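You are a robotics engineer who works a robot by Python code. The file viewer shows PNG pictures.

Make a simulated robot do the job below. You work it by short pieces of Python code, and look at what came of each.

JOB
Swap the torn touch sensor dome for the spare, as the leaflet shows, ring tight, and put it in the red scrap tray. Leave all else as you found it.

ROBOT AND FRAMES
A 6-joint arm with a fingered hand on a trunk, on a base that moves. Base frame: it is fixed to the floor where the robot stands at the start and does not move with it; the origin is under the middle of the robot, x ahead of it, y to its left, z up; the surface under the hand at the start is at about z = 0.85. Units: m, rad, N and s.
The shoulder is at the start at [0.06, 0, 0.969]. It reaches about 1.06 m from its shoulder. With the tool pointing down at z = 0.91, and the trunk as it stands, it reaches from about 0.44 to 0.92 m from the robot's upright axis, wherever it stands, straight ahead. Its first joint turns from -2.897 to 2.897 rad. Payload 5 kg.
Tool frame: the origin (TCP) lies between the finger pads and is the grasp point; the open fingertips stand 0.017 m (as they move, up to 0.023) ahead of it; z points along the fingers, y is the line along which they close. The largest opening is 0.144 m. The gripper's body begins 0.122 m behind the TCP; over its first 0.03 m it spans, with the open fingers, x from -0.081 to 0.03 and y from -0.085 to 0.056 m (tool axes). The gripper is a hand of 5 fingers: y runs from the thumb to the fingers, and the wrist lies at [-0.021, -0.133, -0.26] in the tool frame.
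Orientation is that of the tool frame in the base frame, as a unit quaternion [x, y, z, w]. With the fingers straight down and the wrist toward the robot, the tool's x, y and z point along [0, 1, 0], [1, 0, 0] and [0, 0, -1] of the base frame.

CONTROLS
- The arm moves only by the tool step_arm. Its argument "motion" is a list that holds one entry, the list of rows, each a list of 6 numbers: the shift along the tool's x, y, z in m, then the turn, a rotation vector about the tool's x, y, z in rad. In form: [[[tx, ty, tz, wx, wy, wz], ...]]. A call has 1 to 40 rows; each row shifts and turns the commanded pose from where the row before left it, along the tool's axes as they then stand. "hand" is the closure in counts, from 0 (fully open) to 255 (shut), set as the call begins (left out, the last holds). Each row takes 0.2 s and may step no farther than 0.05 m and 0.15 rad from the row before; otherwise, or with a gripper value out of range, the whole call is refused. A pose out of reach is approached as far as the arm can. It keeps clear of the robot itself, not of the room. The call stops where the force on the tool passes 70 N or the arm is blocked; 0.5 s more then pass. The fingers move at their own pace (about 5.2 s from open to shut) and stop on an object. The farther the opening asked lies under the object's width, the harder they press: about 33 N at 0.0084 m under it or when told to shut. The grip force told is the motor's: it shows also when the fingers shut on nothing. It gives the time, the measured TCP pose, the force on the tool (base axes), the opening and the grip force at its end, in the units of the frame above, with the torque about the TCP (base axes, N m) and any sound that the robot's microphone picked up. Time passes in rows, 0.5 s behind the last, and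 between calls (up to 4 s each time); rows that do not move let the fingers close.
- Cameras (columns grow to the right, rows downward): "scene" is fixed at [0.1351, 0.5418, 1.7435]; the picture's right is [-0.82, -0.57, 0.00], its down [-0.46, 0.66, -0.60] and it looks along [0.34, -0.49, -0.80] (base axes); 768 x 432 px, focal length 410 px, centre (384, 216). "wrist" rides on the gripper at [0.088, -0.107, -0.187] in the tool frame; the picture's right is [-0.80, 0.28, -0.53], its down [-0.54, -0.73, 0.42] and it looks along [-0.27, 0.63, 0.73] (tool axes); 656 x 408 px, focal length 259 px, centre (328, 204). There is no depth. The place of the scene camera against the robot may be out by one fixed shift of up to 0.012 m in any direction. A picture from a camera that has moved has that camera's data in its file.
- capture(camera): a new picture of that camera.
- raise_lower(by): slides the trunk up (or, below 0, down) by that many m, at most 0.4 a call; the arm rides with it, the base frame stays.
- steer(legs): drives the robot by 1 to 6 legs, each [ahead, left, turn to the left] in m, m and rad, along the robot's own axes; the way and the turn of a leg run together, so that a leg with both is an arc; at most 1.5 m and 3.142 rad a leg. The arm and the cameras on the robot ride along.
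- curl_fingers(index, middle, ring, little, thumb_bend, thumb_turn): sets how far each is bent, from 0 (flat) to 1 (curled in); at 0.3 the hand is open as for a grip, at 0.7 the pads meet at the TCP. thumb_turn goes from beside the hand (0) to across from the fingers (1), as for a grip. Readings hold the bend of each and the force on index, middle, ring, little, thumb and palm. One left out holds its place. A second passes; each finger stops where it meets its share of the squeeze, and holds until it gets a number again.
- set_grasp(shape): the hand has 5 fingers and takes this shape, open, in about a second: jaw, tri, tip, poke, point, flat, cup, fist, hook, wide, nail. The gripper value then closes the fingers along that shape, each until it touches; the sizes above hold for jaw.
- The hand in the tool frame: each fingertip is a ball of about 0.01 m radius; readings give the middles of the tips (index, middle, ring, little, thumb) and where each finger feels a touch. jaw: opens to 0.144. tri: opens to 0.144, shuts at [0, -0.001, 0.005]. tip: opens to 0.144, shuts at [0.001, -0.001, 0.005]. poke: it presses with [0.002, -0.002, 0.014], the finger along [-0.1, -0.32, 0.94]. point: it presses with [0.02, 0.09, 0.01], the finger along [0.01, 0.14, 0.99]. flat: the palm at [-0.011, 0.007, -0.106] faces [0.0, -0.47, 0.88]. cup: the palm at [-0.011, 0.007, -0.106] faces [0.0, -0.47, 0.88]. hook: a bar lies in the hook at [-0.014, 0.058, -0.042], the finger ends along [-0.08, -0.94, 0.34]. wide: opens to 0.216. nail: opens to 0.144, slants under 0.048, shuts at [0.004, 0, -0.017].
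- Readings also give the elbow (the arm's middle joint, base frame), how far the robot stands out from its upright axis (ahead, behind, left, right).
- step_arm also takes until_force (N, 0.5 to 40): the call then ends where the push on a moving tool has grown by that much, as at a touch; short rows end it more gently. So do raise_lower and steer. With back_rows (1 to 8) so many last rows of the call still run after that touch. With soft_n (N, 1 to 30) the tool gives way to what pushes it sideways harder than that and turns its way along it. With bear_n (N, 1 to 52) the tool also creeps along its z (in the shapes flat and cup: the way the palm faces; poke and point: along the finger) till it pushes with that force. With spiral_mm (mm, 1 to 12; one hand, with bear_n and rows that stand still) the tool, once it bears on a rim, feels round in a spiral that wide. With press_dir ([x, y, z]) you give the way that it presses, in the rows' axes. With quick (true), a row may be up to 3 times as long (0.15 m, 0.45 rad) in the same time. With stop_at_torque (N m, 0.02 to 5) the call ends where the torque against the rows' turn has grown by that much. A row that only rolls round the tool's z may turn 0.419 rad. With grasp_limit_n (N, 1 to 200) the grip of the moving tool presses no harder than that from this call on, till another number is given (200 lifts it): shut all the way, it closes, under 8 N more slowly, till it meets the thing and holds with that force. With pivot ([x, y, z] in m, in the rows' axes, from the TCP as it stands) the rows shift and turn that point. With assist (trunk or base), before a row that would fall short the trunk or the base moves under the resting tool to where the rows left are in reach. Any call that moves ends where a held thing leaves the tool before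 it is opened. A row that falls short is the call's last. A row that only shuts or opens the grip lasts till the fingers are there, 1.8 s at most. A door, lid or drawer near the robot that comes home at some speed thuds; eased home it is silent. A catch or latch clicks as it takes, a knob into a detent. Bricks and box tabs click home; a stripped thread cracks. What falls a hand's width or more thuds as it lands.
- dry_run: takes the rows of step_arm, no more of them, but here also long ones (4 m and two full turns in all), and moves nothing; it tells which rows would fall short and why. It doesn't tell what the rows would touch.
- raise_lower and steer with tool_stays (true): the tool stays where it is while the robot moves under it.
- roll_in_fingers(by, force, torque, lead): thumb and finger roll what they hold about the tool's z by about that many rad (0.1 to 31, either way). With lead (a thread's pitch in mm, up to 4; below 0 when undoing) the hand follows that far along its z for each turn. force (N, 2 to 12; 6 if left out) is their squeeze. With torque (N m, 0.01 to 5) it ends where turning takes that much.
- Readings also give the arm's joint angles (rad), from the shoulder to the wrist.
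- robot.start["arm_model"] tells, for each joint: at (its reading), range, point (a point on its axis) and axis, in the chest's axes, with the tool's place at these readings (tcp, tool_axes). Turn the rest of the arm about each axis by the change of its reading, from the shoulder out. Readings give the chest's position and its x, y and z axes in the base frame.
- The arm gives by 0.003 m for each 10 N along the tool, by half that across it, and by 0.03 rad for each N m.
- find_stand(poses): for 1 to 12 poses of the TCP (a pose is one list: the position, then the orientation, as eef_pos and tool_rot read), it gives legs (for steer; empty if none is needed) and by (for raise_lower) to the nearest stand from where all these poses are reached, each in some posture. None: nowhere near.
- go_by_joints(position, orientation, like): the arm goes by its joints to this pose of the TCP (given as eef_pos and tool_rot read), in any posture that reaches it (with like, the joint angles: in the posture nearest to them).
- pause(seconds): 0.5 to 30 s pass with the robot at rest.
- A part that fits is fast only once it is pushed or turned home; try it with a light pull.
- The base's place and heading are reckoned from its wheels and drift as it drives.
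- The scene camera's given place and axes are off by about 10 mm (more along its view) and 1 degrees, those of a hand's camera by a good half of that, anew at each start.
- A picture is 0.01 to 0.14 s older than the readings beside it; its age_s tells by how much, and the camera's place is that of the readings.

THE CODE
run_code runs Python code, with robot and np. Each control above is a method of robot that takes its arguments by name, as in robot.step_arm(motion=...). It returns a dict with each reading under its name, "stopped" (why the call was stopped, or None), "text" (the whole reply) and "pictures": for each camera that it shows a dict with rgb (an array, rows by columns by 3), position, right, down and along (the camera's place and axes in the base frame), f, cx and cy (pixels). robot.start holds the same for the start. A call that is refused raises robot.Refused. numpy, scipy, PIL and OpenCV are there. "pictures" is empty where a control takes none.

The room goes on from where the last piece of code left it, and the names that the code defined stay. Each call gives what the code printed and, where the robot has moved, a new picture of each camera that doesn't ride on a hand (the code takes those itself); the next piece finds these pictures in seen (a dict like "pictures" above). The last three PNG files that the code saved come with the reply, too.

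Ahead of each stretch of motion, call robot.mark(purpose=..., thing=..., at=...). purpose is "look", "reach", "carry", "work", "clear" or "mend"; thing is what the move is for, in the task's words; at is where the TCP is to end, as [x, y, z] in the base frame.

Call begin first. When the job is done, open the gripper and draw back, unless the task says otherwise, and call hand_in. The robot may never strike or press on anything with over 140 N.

Request:
begin()

```text
The code runs in /workdir/runs/start0.
t: 0.0
eef_pos: [0.4219, -0.1875, 1.0741]
tool_rot: [0.707, 0.707, 0.0, 0.0]
force: [0.7, 0.3, -0.7]
torque: [-0.01, -0.01, 0.01]
finger_gap: 0.1435
grip_force: 0.1
shape: jaw
bend: [0.3, 0.3, 0.3, 0.3, 0.3, 0.97]
finger forces: [0.1, 0.0, 0.1, 0.0, 0.0, 0.1]
fingertips: [[0.0091, 0.0805, 0.0045], [-0.0156, 0.0813, 0.0064], [-0.0388, 0.0827, 0.0005], [-0.0611, 0.0802, -0.0255], [0.0001, -0.0833, 0.0029]]
joint angles: [0.745, -0.4, 0.0, 2.007, 0.127, 1.272, -1.23]
elbow: [-0.0169, 0.0672, 1.3111]
trunk travel left (down, up): [-0.378, 0.212]
robot x, y, heading: [0.0047, -0.0015, 0.002]
stands out: [0.528, 0.319, 0.319, 0.319]
chest position: [-0.0004, 0.0001, 0.9689]
chest axes: [[1.0, 0.0, -0.0001], [0.0, 1.0, -0.0001], [0.0001, 0.0001, 1.0]]
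at 0 s; pictures: scene
```

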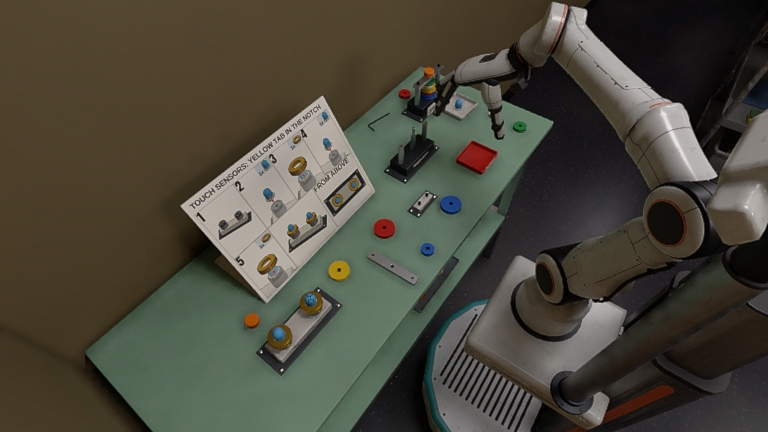

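```python
from PIL import Image
import cv2, json
print(robot.start.keys())
print(robot.start['arm_model'])
r=robot.capture(camera='scene'); S0=r['pictures']['scene']
print({k:v for k,v in S0.items() if k!='rgb'})
r=robot.capture(camera='wrist'); W0=r['pictures']['wrist']
print({k:v for k,v in W0.items() if k!='rgb'})
def crop(p,box,s,fn):
    im=Image.fromarray(p['rgb'] if isinstance(p,dict) else p).crop(box); im=im.resize((int(im.width*s),int(im.height*s)),Image.BICUBIC); im.save(fn)
crop(S0,(170,85,390,315),5,'a.png')
crop(S0,(350,50,560,230),5,'b.png')
crop(W0,(0,0,656,408),2,'c.png')
```

```text
dict_keys(['stopped', 'text', 't', 'eef_pos', 'tool_rot', 'force', 'torque', 'finger_gap', 'grip_force', 'shape', 'bend', 'finger forces', 'fingertips', 'joint angles', 'elbow', 'trunk travel left (down, up)', 'robot x, y, heading', 'stands out', 'chest position', 'chest axes', 'pictures', 'arm_model'])
{'at': [0.74595, -0.40055, 0.0, 2.00713, 0.12706, 1.27287, -1.23063], 'range': [[-2.86234, 2.86234], [-1.46608, 2.05949], [0.0, 0.0], [0.03491, 2.56563], [-2.86234, 2.86234], [-2.86234, 2.86234], [-3.00197, 3.00197]], 'point': [[0.0599, -0.0001, -0.1714], [0.0599, -0.0001, 0.0002], [0.0295, 0.028, 0.098], [-0.015, 0.069, 0.3412], [0.0824, -0.021, 0.3757], [0.2872, -0.2102, 0.3657], [0.3293, -0.2102, 0.3098]], 'axis': [[0.0001, 0.0001, -1.0], [0.6787, 0.7344, 0.0001], [0.0, 0.0, 0.0], [0.6787, 0.7344, 0.0001], [0.734, -0.6782, -0.0358], [0.9529, 0.289, 0.0918], [0.6018, 0.0, -0.7986]], 'slides': [False, False, False, False, False, False, False], 'tcp': [0.4205, -0.1889, 0.1055], 'tool_axes': [[0.0, 1.0, 0.0], [1.0, 0.0, 0.0], [0.0, 0.0, -1.0]]}
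{'position': array([0.1351, 0.5418, 1.7435]), 'right': array([-0.8213, -0.5706,  0.    ]), 'down': array([-0.4578,  0.659 , -0.5968]), 'along': array([ 0.3405, -0.4901, -0.8024]), 'f': 410.3, 'cx': 384.0, 'cy': 216.0, 'age_s': 0.023}
{'position': array([ 0.3134, -0.1014,  1.2615]), 'right': array([ 0.2844, -0.7964,  0.5337]), 'down': array([-0.7258, -0.5425, -0.4229]), 'along': array([ 0.6263, -0.267 , -0.7324]), 'f': 259.2, 'cx': 328.0, 'cy': 204.0, 'age_s': 0.015}
at 0 s; pictures: a.png, b.png, c.png
```

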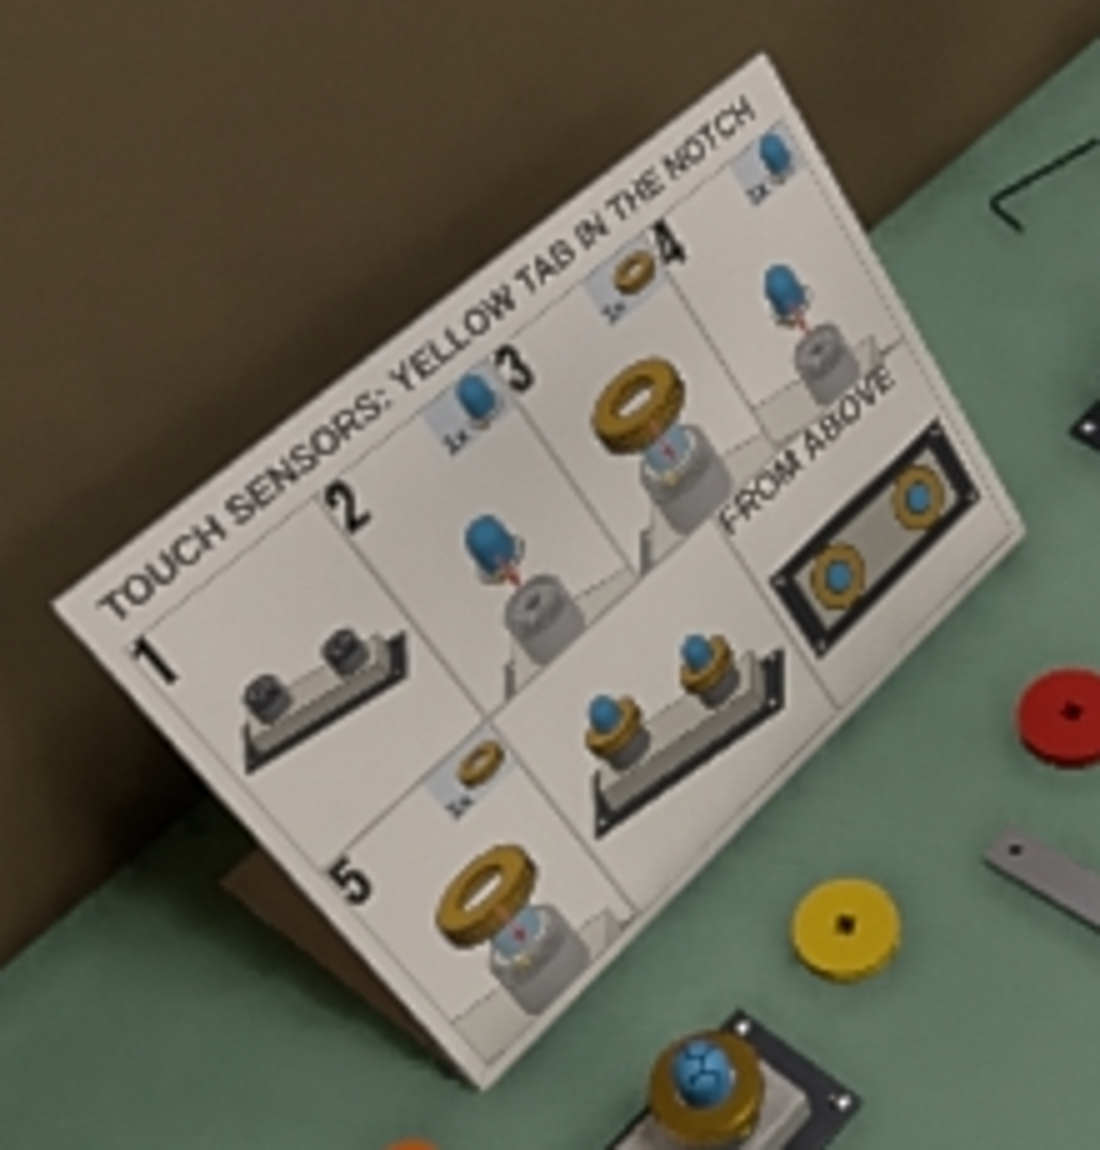

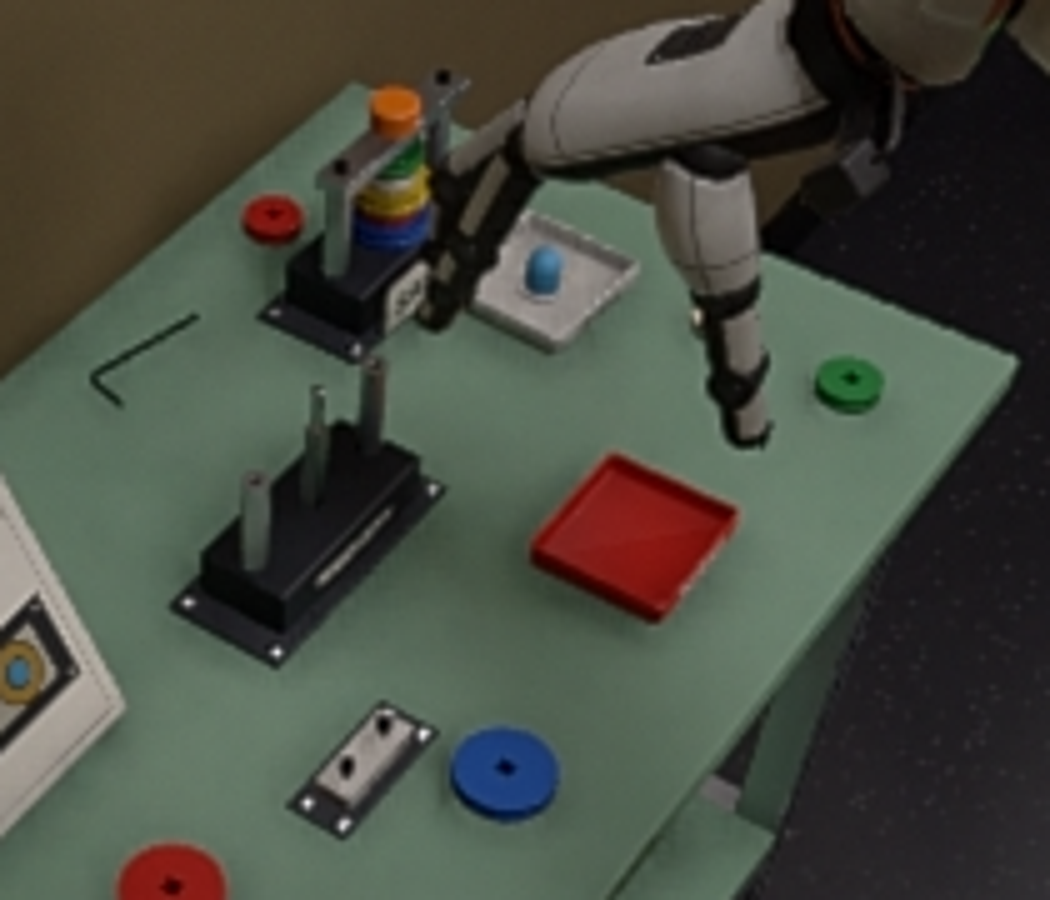

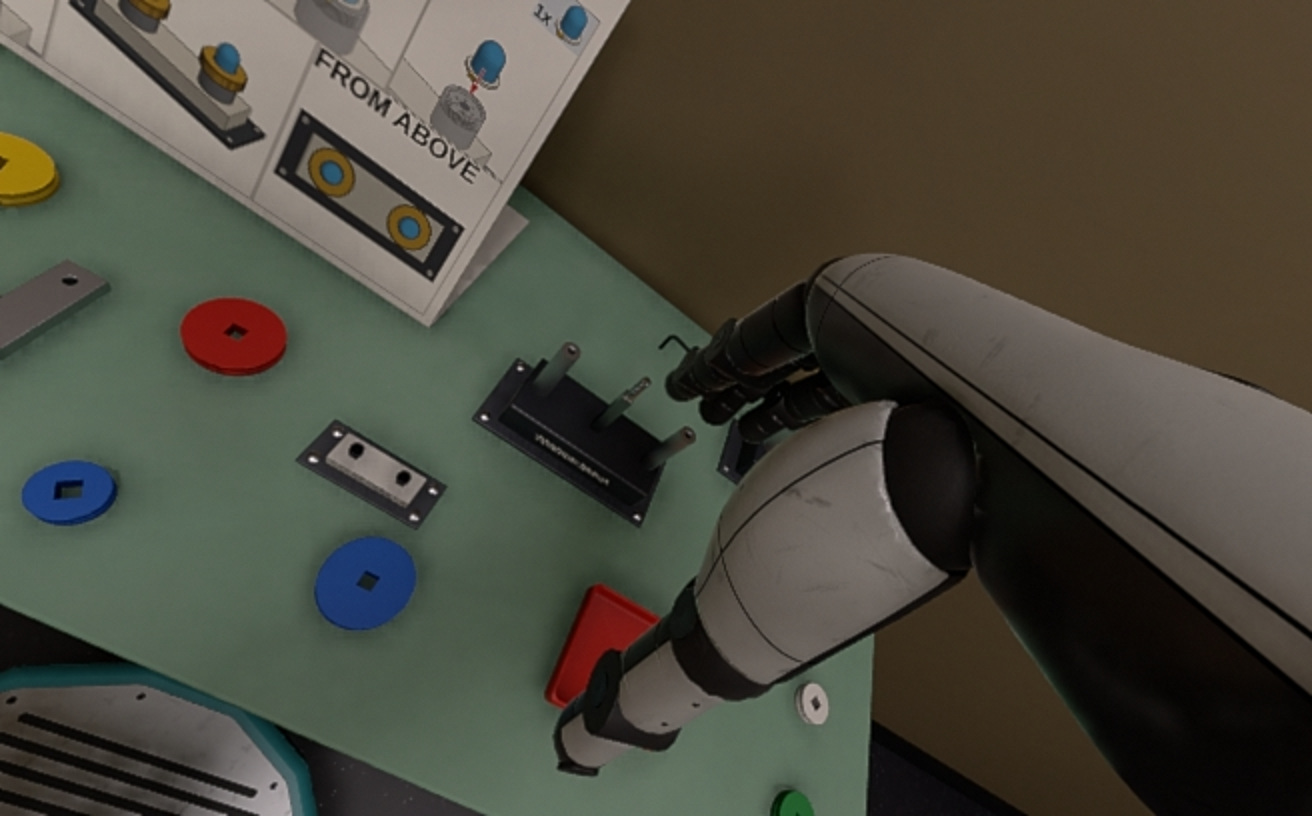

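```python
from scipy.spatial.transform import Rotation as Rot
np.set_printoptions(precision=4,suppress=True)
def cap(cam,n=1):
    ps=[robot.capture(camera=cam)['pictures'][cam] for i in range(n)]
    p=dict(ps[-1]); p['rgb']=np.mean([q['rgb'].astype(float) for q in ps],0).round().astype(np.uint8); return p
def ray(p,u,v):
    d=np.array(p['along'])+np.array(p['right'])*(u-p['cx'])/p['f']+np.array(p['down'])*(v-p['cy'])/p['f']; return np.array(p['position']),d/np.linalg.norm(d)
def onz(p,u,v,z):
    o,d=ray(p,u,v); return o+d*(z-o[2])/d[2]
def proj(p,X):
    d=np.array(X)-p['position']; z=d@p['along']; return np.stack([p['cx']+p['f']*(d@p['right'])/z,p['cy']+p['f']*(d@p['down'])/z],-1)
def tri(obs):
    A=np.zeros((3,3));b=np.zeros(3)
    for p,u,v in obs:
        o,d=ray(p,u,v);M=np.eye(3)-np.outer(d,d);A+=M;b+=M@o
    X=np.linalg.solve(A,b); return X,[ (proj(p,X)-[u,v]).round(1) for p,u,v in obs]
S0=cap('scene',6)
crop(S0,(240,270,360,385),9,'a.png')
crop(S0,(435,85,485,125),20,'b.png')
# rectified leaflet
src=np.float32([[170+52/5,85+603/5],[170+763/5,85+52/5],[170+1027/5,85+530/5],[170+483/5,85+1090/5]])
dst=np.float32([[0,0],[1400,0],[1400,980],[0,980]])
H=cv2.getPerspectiveTransform(src-0.5,dst)
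Image.fromarray(cv2.warpPerspective(S0['rgb'],H,(1400,980),flags=cv2.INTER_CUBIC)).save('c.png')
for n,(u,v,z) in dict(torn=(311,299,.91),good=(279,333,.91),spare=(458.5,106,.86),red=(477,157,.86),orange=(252,320,.86),yellow=(339,270,.86)).items(): print(n,onz(S0,u,v,z))
print(tri([(S0,384.3,227.3),(W0,118,166)]))
print(tri([(S0,451.2,203.5),(W0,184,290)]))
print(tri([(S0,375,191.5),(W0,215,163)]))
```

```text
torn [0.4909 0.3113 0.91  ]
good [0.4952 0.408  0.91  ]
spare [ 0.5671 -0.5177  0.86  ]
red [ 0.4066 -0.3388  0.86  ]
orange [0.5878 0.4126 0.86  ]
yellow [0.5065 0.2    0.86  ]
(array([0.4777, 0.0509, 0.8939]), [array([-0.8, -0.8]), array([-1.7,  1.7])])
(array([ 0.3764, -0.1035,  0.9055]), [array([-2.1, -1.1]), array([-2.9,  5.3])])
(array([ 0.5653, -0.033 ,  0.8922]), [array([-0.3, -0.5]), array([-0.8,  0.7])])
at 0 s; pictures: a.png, b.png, c.png
```

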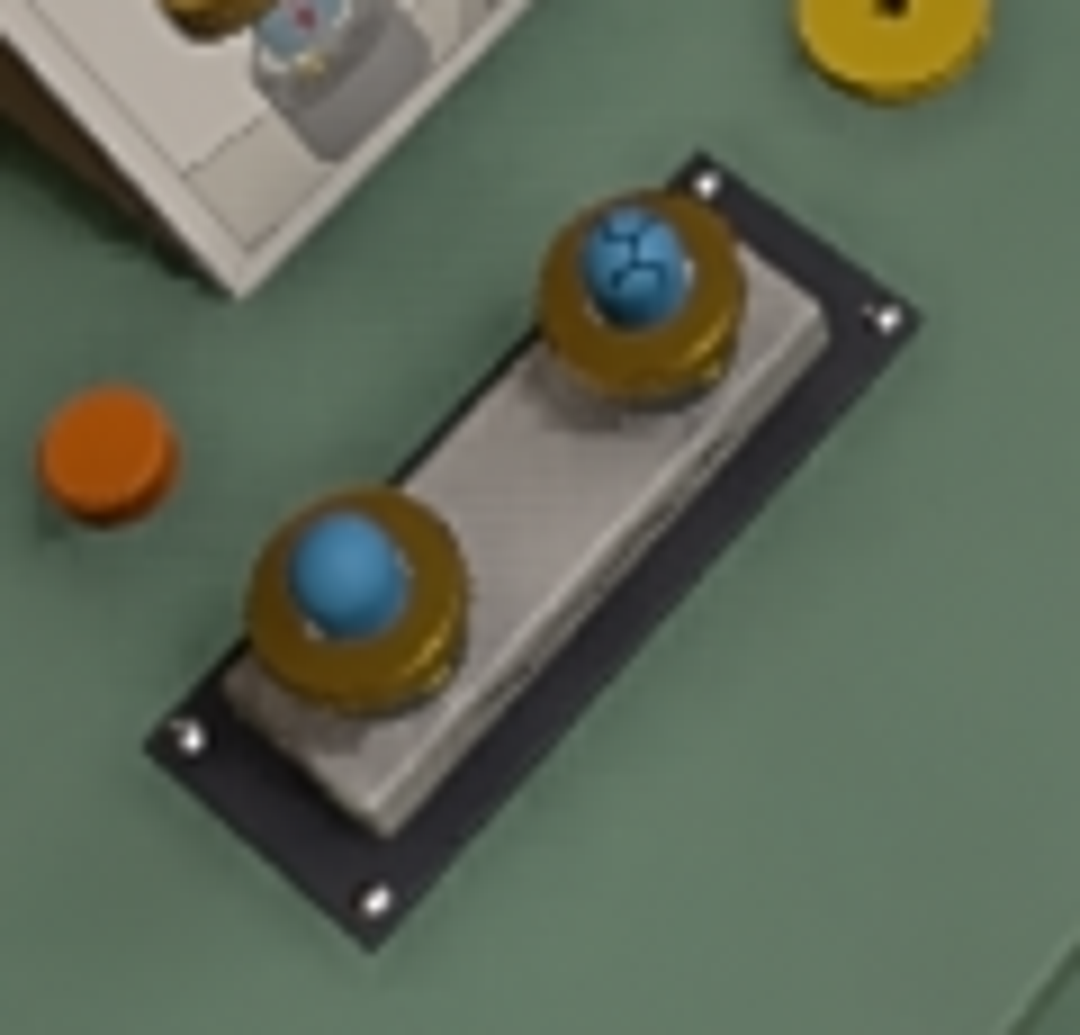

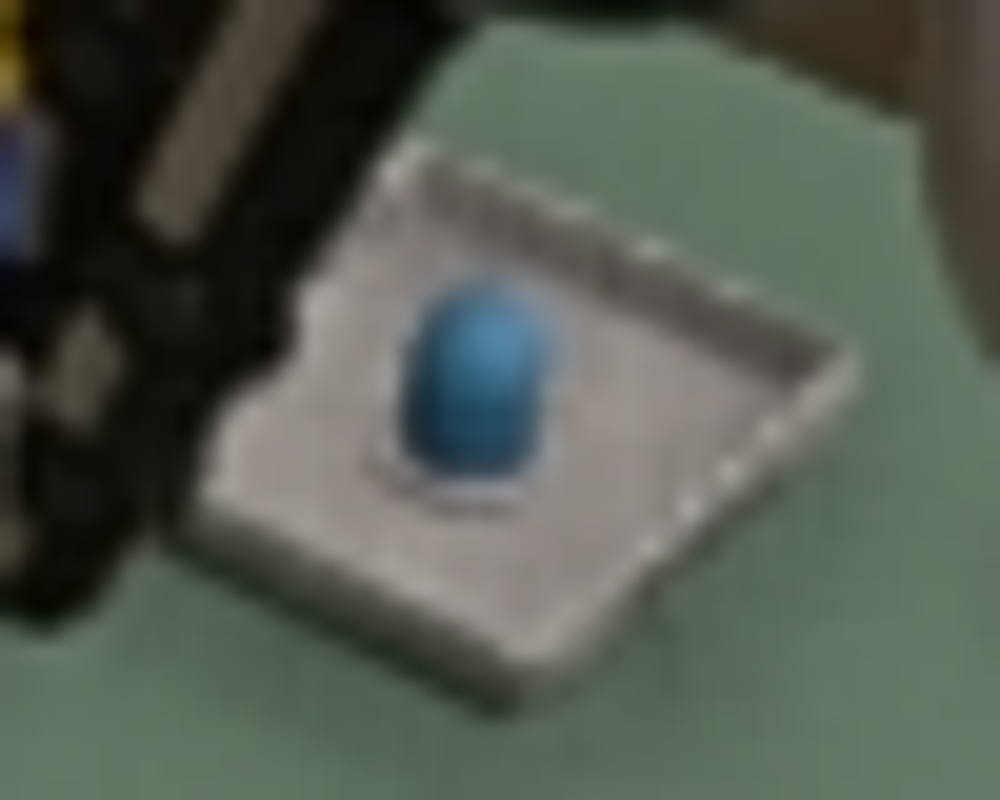

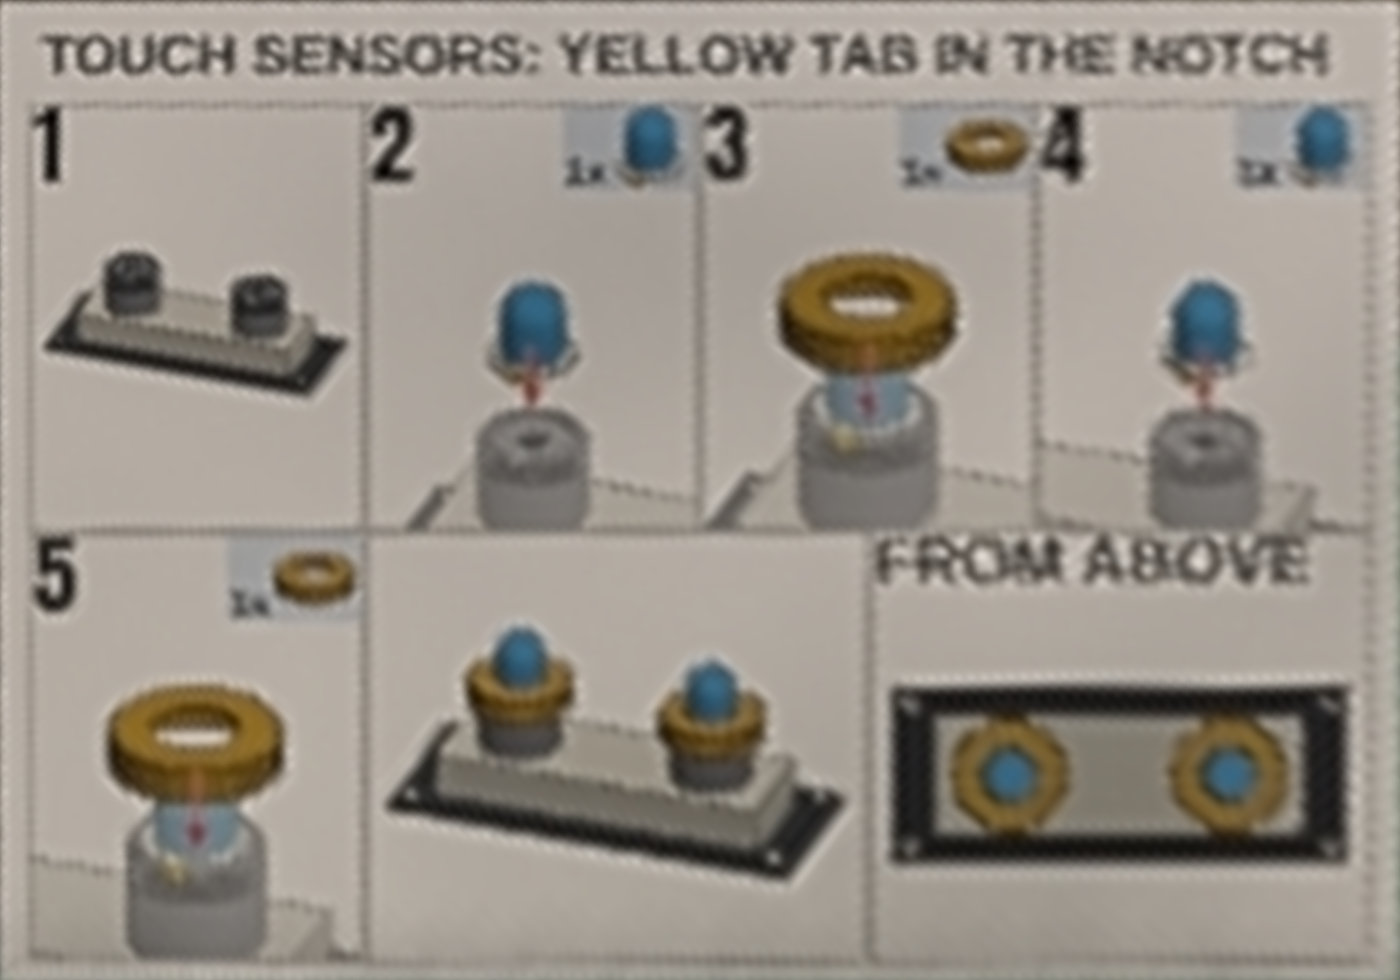

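```python
from scipy.optimize import least_squares
AM=robot.start['arm_model']
def fk(q,chest=(0,0,0.9689),pts=False):
    R=np.eye(3);t=np.zeros(3);P=[]
    for i in range(7):
        a=np.array(AM['axis'][i]);p=np.array(AM['point'][i])
        P.append(R@p+t+chest)
        if np.linalg.norm(a)<.5: continue
        Ri=Rot.from_rotvec(a/np.linalg.norm(a)*(q[i]-AM['at'][i])).as_matrix()
        t=R@(p-Ri@p)+t;R=R@Ri
    out=(R@np.array(AM['tcp'])+t+chest,R@np.array(AM['tool_axes']).T)
    return out+(np.array(P),) if pts else out
R0=np.array([[0,1,0],[1,0,0],[0,0,-1.]])
def Ry(yaw): return Rot.from_euler('z',yaw).as_matrix()@R0
def ik(p,R,q0,chest=(0,0,0.9689)):
    idx=[0,1,3,4,5,6];rg=np.array(AM['range'])[idx]
    def f(x):
        q=np.zeros(7);q[idx]=x;pp,RR=fk(q,chest);return np.r_[pp-p,0.3*Rot.from_matrix(RR@R.T).as_rotvec()]
    s=least_squares(f,np.clip(np.array(q0)[idx],rg[:,0]+1e-4,rg[:,1]-1e-4),bounds=(rg[:,0],rg[:,1]));q=np.zeros(7);q[idx]=s.x;return q,np.linalg.norm(s.fun)
for name,P in dict(torn=[.49,.31,.9],spare=[.56,-.51,.87],red=[.41,-.34,.88]).items():
  print(name)
  for sg in (1,-1):
    q=AM['at']
    for yaw in np.arange(0,181,20)*sg:
        q,e=ik(np.array(P),Ry(np.radians(yaw)),q);print(yaw,q.round(2),round(e,4))
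W0=cap('wrist',6)
crop(W0,(130,0,310,110),7,'a.png')
```

```text
torn
0 [-0.77 -0.01  0.    2.08 -0.92  0.82  1.02] 0.0
20 [-0.66 -0.06  0.    2.13 -0.56  0.56  0.49] 0.0
40 [-0.55 -0.05  0.    2.12  0.09  0.5  -0.45] 0.0
60 [-0.45  0.02  0.    2.05  0.45  0.71 -1.22] 0.0
80 [-0.39  0.12  0.    1.93  0.47  1.   -1.71] 0.0
100 [-0.37  0.24  0.    1.78  0.36  1.3  -2.07] 0.0
120 [-0.38  0.36  0.    1.61  0.19  1.59 -2.4 ] 0.0
140 [-0.42  0.48  0.    1.44 -0.03  1.87 -2.74] 0.0
160 [-0.49  0.55  0.    1.33 -0.24  2.06 -3.  ] 0.0191
180 [-0.62  0.5   0.    1.41 -0.35  1.96 -3.  ] 0.0882
0 [-0.77 -0.01  0.    2.08 -0.92  0.82  1.02] 0.0
-20 [-0.85  0.08  0.    1.98 -1.06  1.13  1.29] 0.0
-40 [-0.88  0.2   0.    1.83 -1.11  1.43  1.46] 0.0
-60 [-0.88  0.32  0.    1.67 -1.13  1.72  1.57] 0.0
-80 [-0.85  0.44  0.    1.5  -1.15  2.    1.66] 0.0
-100 [-0.8   0.55  0.    1.34 -1.17  2.26  1.75] 0.0
-120 [-0.74  0.64  0.    1.2  -1.17  2.48  1.85] 0.0
-140 [-0.67  0.69  0.    1.12 -1.09  2.61  2.04] 0.0
-160 [-0.6   0.69  0.    1.11 -0.88  2.58  2.36] 0.0
-180 [-0.53  0.66  0.    1.17 -0.58  2.4   2.77] 0.0
spare
0 [ 0.97  0.65  0.    1.25  0.36  1.11 -1.58] 0.0
20 [ 0.98  0.81  0.    0.99  0.24  1.48 -1.95] 0.0
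40 [ 0.98  1.05  0.    0.58  0.01  1.94 -2.32] 0.0
60 [ 0.96  1.25  0.    0.21 -0.28  2.39 -2.77] 0.0214
80 [ 0.9   1.12  0.    0.44 -0.35  2.33 -3.  ] 0.0584
100 [ 0.81  0.95  0.    0.74 -0.37  2.07 -3.  ] 0.125
120 [ 0.7   0.81  0.    1.   -0.48  1.83 -3.  ] 0.1895
140 [ 0.58  0.69  0.    1.29 -0.65  1.57 -3.  ] 0.2416
160 [ 0.5   0.6   0.    1.58 -0.89  1.29 -3.  ] 0.2753
180 [ 0.5   0.53  0.    1.84 -1.2   1.03 -3.  ] 0.2881
0 [ 0.97  0.65  0.    1.25  0.36  1.11 -1.58] 0.0
-20 [ 0.92  0.54  0.    1.43  0.34  0.79 -1.12] 0.0
-40 [ 0.85  0.47  0.    1.53  0.04  0.59 -0.44] 0.0
-60 [ 0.77  0.46  0.    1.55 -0.49  0.61  0.35] 0.0
-80 [ 0.7   0.5   0.    1.49 -0.84  0.85  0.86] 0.0
-100 [ 0.64  0.59  0.    1.35 -1.01  1.17  1.11] 0.0
-120 [ 0.61  0.73  0.    1.13 -1.12  1.54  1.23] 0.0
-140 [ 0.61  0.92  0.    0.81 -1.26  1.96  1.23] 0.0
-160 [ 0.62  1.25  0.    0.21 -1.7   2.66  0.89] 0.0074
-180 [ 0.65  1.21  0.    0.27 -1.75  2.86  1.05] 0.0366
red
0 [ 1.03  0.03  0.    2.09  0.53  0.96 -1.78] 0.0
20 [ 1.05  0.15  0.    1.94  0.4   1.25 -2.13] 0.0
40 [ 1.04  0.27  0.    1.79  0.23  1.52 -2.44] 0.0
60 [ 1.    0.38  0.    1.64  0.02  1.77 -2.75] 0.0
80 [ 0.92  0.45  0.    1.53 -0.19  1.95 -3.  ] 0.0155
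100 [ 0.78  0.43  0.    1.56 -0.32  1.88 -3.  ] 0.0801
120 [ 0.63  0.37  0.    1.67 -0.45  1.76 -3.  ] 0.1384
140 [ 0.49  0.31  0.    1.84 -0.6   1.59 -3.  ] 0.1867
160 [ 0.37  0.26  0.    2.04 -0.79  1.4  -3.  ] 0.2218
180 [ 0.31  0.22  0.    2.25 -1.04  1.2  -3.  ] 0.2416
0 [ 1.03  0.03  0.    2.09  0.53  0.96 -1.78] 0.0
-20 [ 0.97 -0.07  0.    2.2   0.52  0.67 -1.3 ] 0.0
-40 [ 0.86 -0.14  0.    2.27  0.15  0.44 -0.48] 0.0
-60 [ 0.73 -0.15  0.    2.28 -0.6   0.5   0.57] 0.0
-80 [ 0.61 -0.1   0.    2.23 -0.96  0.78  1.11] 0.0
-100 [ 0.53 -0.    0.    2.13 -1.08  1.09  1.38] 0.0
-120 [ 0.49  0.11  0.    1.99 -1.1   1.38  1.54] 0.0
-140 [ 0.5   0.24  0.    1.84 -1.1   1.65  1.67] 0.0
-160 [ 0.53  0.35  0.    1.68 -1.09  1.89  1.77] 0.0
-180 [ 0.58  0.45  0.    1.54 -1.06  2.11  1.89] 0.0
at 0 s; pictures: a.png
```

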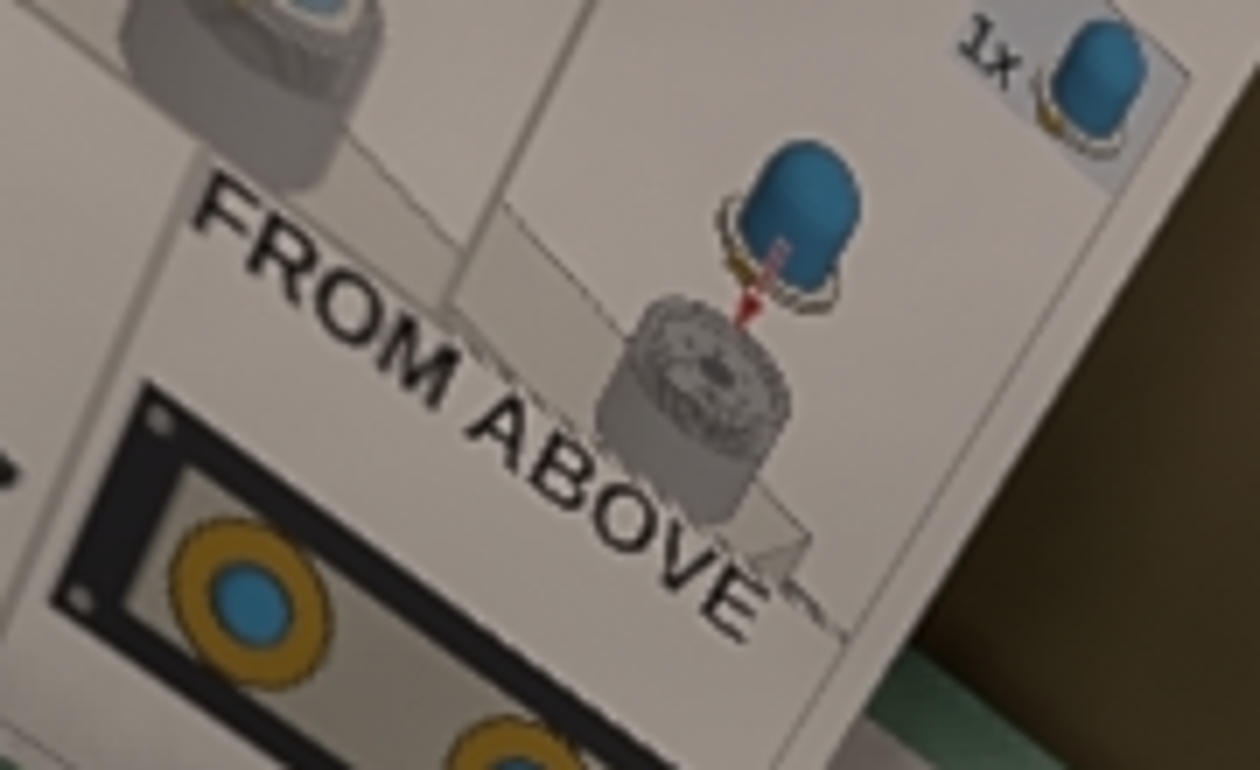

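```python
last=robot.start
CP=np.array(last['eef_pos'],float); CR=R0.copy()   # commanded pose (tracked)
def show(r,keys=('stopped','t','eef_pos','force','torque','finger_gap','grip_force','finger forces')):
    R=Rot.from_quat(r['tool_rot']).as_matrix()
    print({k:(np.array(r[k]).tolist() if r.get(k) is not None else None) for k in keys},'yaw',round(np.degrees(np.arctan2(R[1,1],R[0,1])),1),'z',R[:,2].round(3))
def pose(r): return np.array(r['eef_pos'],float),Rot.from_quat(r['tool_rot']).as_matrix()
def rows_from(poses,p=None,R=None):
    p=CP.copy() if p is None else p;R=CR.copy() if R is None else R;rows=[]
    for pp,RR in poses:
        rows.append([float(v) for v in np.r_[R.T@(pp-p),Rot.from_matrix(R.T@RR).as_rotvec()]]);p,R=pp,RR
    return rows
def path(pts,R1=None,v=0.035,w=0.11,nmin=2,dyaw=None):
    # Bezier through control points, eased at both ends
    C=[CP.copy()]+[np.array(x,float) for x in pts]
    R1=CR if R1 is None else R1
    rv=Rot.from_matrix(R1@CR.T).as_rotvec() if dyaw is None else np.array([0,0,dyaw])
    def bz(t):
        c=C
        while len(c)>1:c=[a*(1-t)+b*t for a,b in zip(c,c[1:])]
        return c[0]
    T=np.linspace(0,1,400);B=np.array([bz(t) for t in T]);L=np.r_[0,np.cumsum(np.linalg.norm(np.diff(B,axis=0),axis=1))]
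    for n in range(nmin,41):
        k=np.arange(n);sp=np.minimum(1,np.minimum(k+1,n-k)/3.);sp/=sp.sum()
        if sp.max()*L[-1]<=v and sp.max()*np.linalg.norm(rv)<=w:break
    s=np.cumsum(sp)
    return [(bz(np.interp(x*L[-1],L,T)) if L[-1]>1e-9 else C[0],Rot.from_rotvec(rv*x).as_matrix()@CR) for x in s]
def run(poses,extra=0,**kw):
    global CP,CR,last
    rows=rows_from(poses)+[[0.]*6]*extra
    last=robot.step_arm(motion=[rows],**kw)
    if last['stopped'] or 'bear_n' in kw or 'soft_n' in kw: CP,CR=pose(last)
    elif poses: CP,CR=poses[-1][0].copy(),poses[-1][1].copy()
    show(last);return last
def go(pts,R1=None,v=0.035,w=0.11,nmin=2,extra=0,dyaw=None,**kw):
    if np.ndim(pts)==1:pts=[pts]
    return run(path(pts,R1,v,w,nmin,dyaw),extra,**kw)
robot.mark(purpose='reach',thing='ring of the torn touch sensor',at=[0.48,0.31,0.91])
last=robot.set_grasp(shape='tri');print(last['text'])
go([0.445,0.15,1.05],hand=110)
print(last['text'],last['pictures'].keys())
W1=cap('wrist',5);S1=cap('scene',5);r1=last
crop(W1,(0,0,656,408),2,'a.png')
```

```text
t: 0.9
eef_pos: [0.4217, -0.1875, 1.0743]
tool_rot: [0.708, 0.706, 0.0, 0.0]
force: [-0.2, -0.2, 0.2]
torque: [0.02, 0.02, -0.01]
finger_gap: 0.1434
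grip_force: 0.1
shape: tri
bend: [0.3, 0.3, 0.92, 0.93, 0.31, 0.97]
finger forces: [0.0, 0.0, 0.0, 0.0, 0.1, 0.1]
fingertips: [[0.0123, 0.0808, 0.0048], [-0.0122, 0.0816, 0.0061], [-0.0354, -0.0106, -0.0717], [-0.0515, -0.0122, -0.0818], [0.0001, -0.0833, 0.0029]]
joint angles: [0.745, -0.401, 0.0, 2.007, 0.127, 1.272, -1.229]
elbow: [-0.0169, 0.0672, 1.3111]
trunk travel left (down, up): [-0.378, 0.212]
robot x, y, heading: [0.0047, -0.0015, 0.002]
stands out: [0.528, 0.319, 0.319, 0.319]
chest position: [-0.0004, 0.0001, 0.9689]
chest axes: [[1.0, 0.0, -0.0001], [0.0, 1.0, -0.0001], [0.0001, 0.0001, 1.0]]
{'stopped': None, 't': 1.8, 'eef_pos': [0.4228, -0.1753, 1.0739], 'force': [-1.0, -0.4, 0.5], 'torque': [0.02, -0.01, -0.01], 'finger_gap': 0.0953, 'grip_force': 0.0, 'finger forces': [0.0, 0.0, 0.0, 0.0, 0.1, 0.1]} yaw 0.0 z [ 0.  0. -1.]
t: 1.8
eef_pos: [0.4228, -0.1753, 1.0739]
tool_rot: [0.707, 0.707, 0.0, 0.0]
force: [-1.0, -0.4, 0.5]
torque: [0.02, -0.01, -0.01]
finger_gap: 0.0953
grip_force: 0.0
shape: tri
bend: [0.44, 0.45, 0.95, 0.96, 0.43, 0.99]
finger forces: [0.0, 0.0, 0.0, 0.0, 0.1, 0.1]
fingertips: [[0.0125, 0.056, 0.0059], [-0.0129, 0.055, 0.0055], [-0.0352, -0.011, -0.0778], [-0.0517, -0.0127, -0.0881], [0.0006, -0.0574, 0.0046]]
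joint angles: [0.712, -0.422, 0.0, 2.025, 0.115, 1.258, -1.189]
elbow: [-0.0224, 0.0729, 1.3066]
out of reach, approached as far as the arm can: row 2 (row 2: the arm would meet the robot's body; short by 0.022 m and 0.0 rad)
joints allow a turn about the tool's z of: [0.0, -1.396]
trunk travel left (down, up): [-0.378, 0.212]
robot x, y, heading: [0.0047, -0.0015, 0.002]
stands out: [0.521, 0.319, 0.319, 0.319]
chest position: [-0.0004, 0.0001, 0.9689]
chest axes: [[1.0, 0.0, -0.0001], [0.0, 1.0, -0.0001], [0.0001, 0.0001, 1.0]] dict_keys([])
at 2 s; pictures: scene, a.png
```

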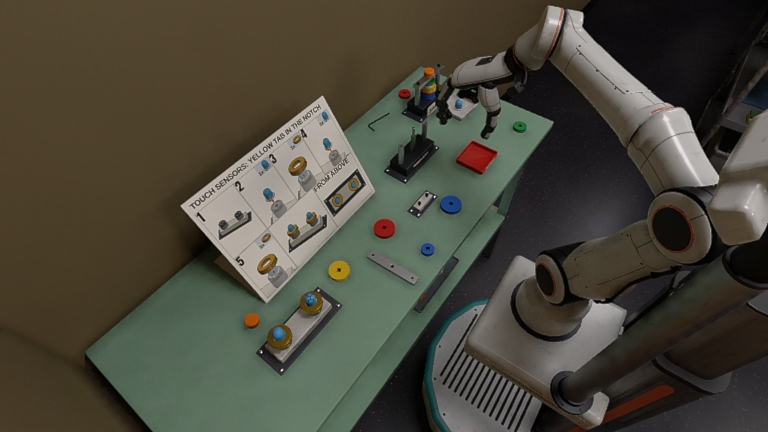

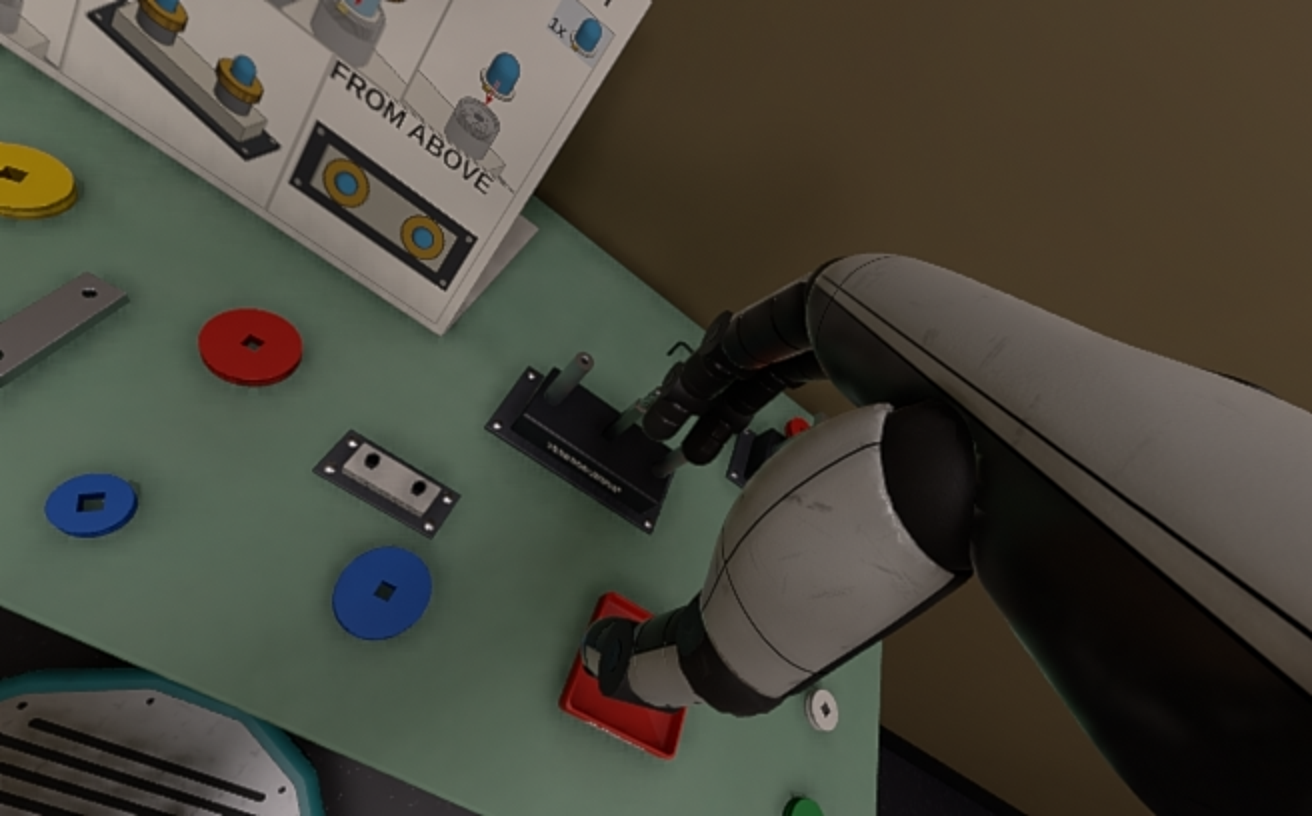

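```python
CP,_=pose(last);CR=R0.copy()
print(last.keys())
def dry(poses,p=None,R=None):
    r=robot.dry_run(motion=[rows_from(poses,p,R)]);return r['text']
print(dry(path([[0.52,-0.15,1.05],[0.52,0.15,1.03]])))
print(dry(path([[0.55,-0.15,1.03],[0.52,0.15,1.0]])))
print(dry(path([[0.50,-0.15,1.03],[0.49,0.15,1.0]])))
for z in (.85,.88):
  print([onz(S0,u,v,z) for u,v in [(375,191),(266.5,303),(214,262)]])
for z in (1.05,1.1):
  print([onz(S0,u,v,z) for u,v in [(322.6,95.4),(180.4,205.6)]])
```

```text
dict_keys(['stopped', 'text', 't', 'eef_pos', 'tool_rot', 'force', 'torque', 'finger_gap', 'grip_force', 'shape', 'bend', 'finger forces', 'fingertips', 'joint angles', 'elbow', 'out of reach, approached as far as the arm can', "joints allow a turn about the tool's z of", 'trunk travel left (down, up)', 'robot x, y, heading', 'stands out', 'chest position', 'chest axes', 'pictures'])
every row is in reach
fingertips at the last pose, as now bent (base frame): [[0.571, 0.161, 1.024], [0.572, 0.136, 1.024], [0.509, 0.114, 1.108], [0.507, 0.098, 1.118], [0.465, 0.149, 1.026]]
every row is in reach
fingertips at the last pose, as now bent (base frame): [[0.571, 0.161, 0.994], [0.572, 0.136, 0.994], [0.509, 0.114, 1.078], [0.507, 0.098, 1.088], [0.465, 0.149, 0.996]]
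every row is in reach
fingertips at the last pose, as now bent (base frame): [[0.541, 0.161, 0.994], [0.542, 0.136, 0.994], [0.479, 0.114, 1.078], [0.477, 0.098, 1.088], [0.435, 0.149, 0.996]]
[array([ 0.5858, -0.0621,  0.85  ]), array([0.5955, 0.362 , 0.85  ]), array([0.7821, 0.357 , 0.85  ])]
[array([ 0.5707, -0.0418,  0.88  ]), array([0.58 , 0.368, 0.88 ]), array([0.7604, 0.3632, 0.88  ])]
[array([ 0.7965, -0.1201,  1.05  ]), array([0.8043, 0.3448, 1.05  ])]
[array([ 0.7488, -0.0724,  1.1   ]), array([0.756, 0.359, 1.1  ])]
at 2 s; pictures: scene
```

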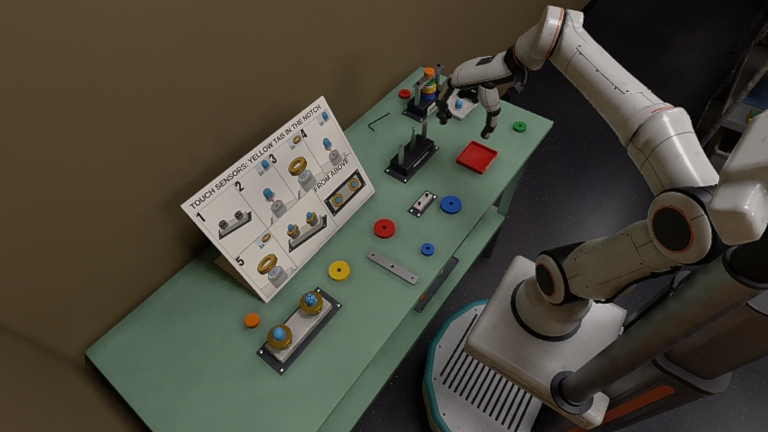

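```python
def run(poses,extra=0,check=True,**kw):
    global CP,CR,last
    rows=rows_from(poses)+[[0.]*6]*extra
    if check and poses:
        t=robot.dry_run(motion=[rows])['text']
        if not t.startswith('every row'): raise Exception(t)
    last=robot.step_arm(motion=[rows],**kw)
    short=[k for k in last if k.startswith('out of reach')]
    if short: print(last[short[0]])
    if last['stopped'] or short or 'bear_n' in kw or 'soft_n' in kw: CP,CR=pose(last)
    elif poses: CP,CR=poses[-1][0].copy(),poses[-1][1].copy()
    show(last)
    base=set(robot.start.keys())
    for k in last:
        if k not in base: print('  ',k,':',last[k])
    return last
robot.mark(purpose='reach',thing='ring of the torn touch sensor',at=[0.48,0.32,0.93])
go([[0.50,-0.15,1.05],[0.49,0.15,1.04]])
W2=cap('wrist',5);S2=cap('scene',5);r2=last
go([0.48,0.31,1.03])
W3=cap('wrist',5);S3=cap('scene',5);r3=last
crop(W2,(0,0,656,408),2,'a.png');crop(W3,(0,0,656,408),2,'b.png')
```

```text
{'stopped': None, 't': 5.5, 'eef_pos': [0.4882, 0.1483, 1.0403], 'force': [0.7, -0.2, 0.4], 'torque': [0.0, -0.02, -0.01], 'finger_gap': 0.0818, 'grip_force': 0.0, 'finger forces': [0.0, 0.0, 0.0, 0.0, 0.0, 0.1]} yaw 0.0 z [ 0.  0. -1.]
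   joints allow a turn about the tool's z of : [2.094, -2.269]
{'stopped': None, 't': 7.5, 'eef_pos': [0.4798, 0.3094, 1.03], 'force': [0.0, -0.8, -0.2], 'torque': [0.03, 0.0, 0.01], 'finger_gap': 0.0818, 'grip_force': 0.0, 'finger forces': [0.1, 0.0, 0.0, 0.1, 0.0, 0.0]} yaw -0.0 z [-0.001 -0.004 -1.   ]
   joints allow a turn about the tool's z of : [1.745, -2.618]
at 7 s; pictures: scene, a.png, b.png
```

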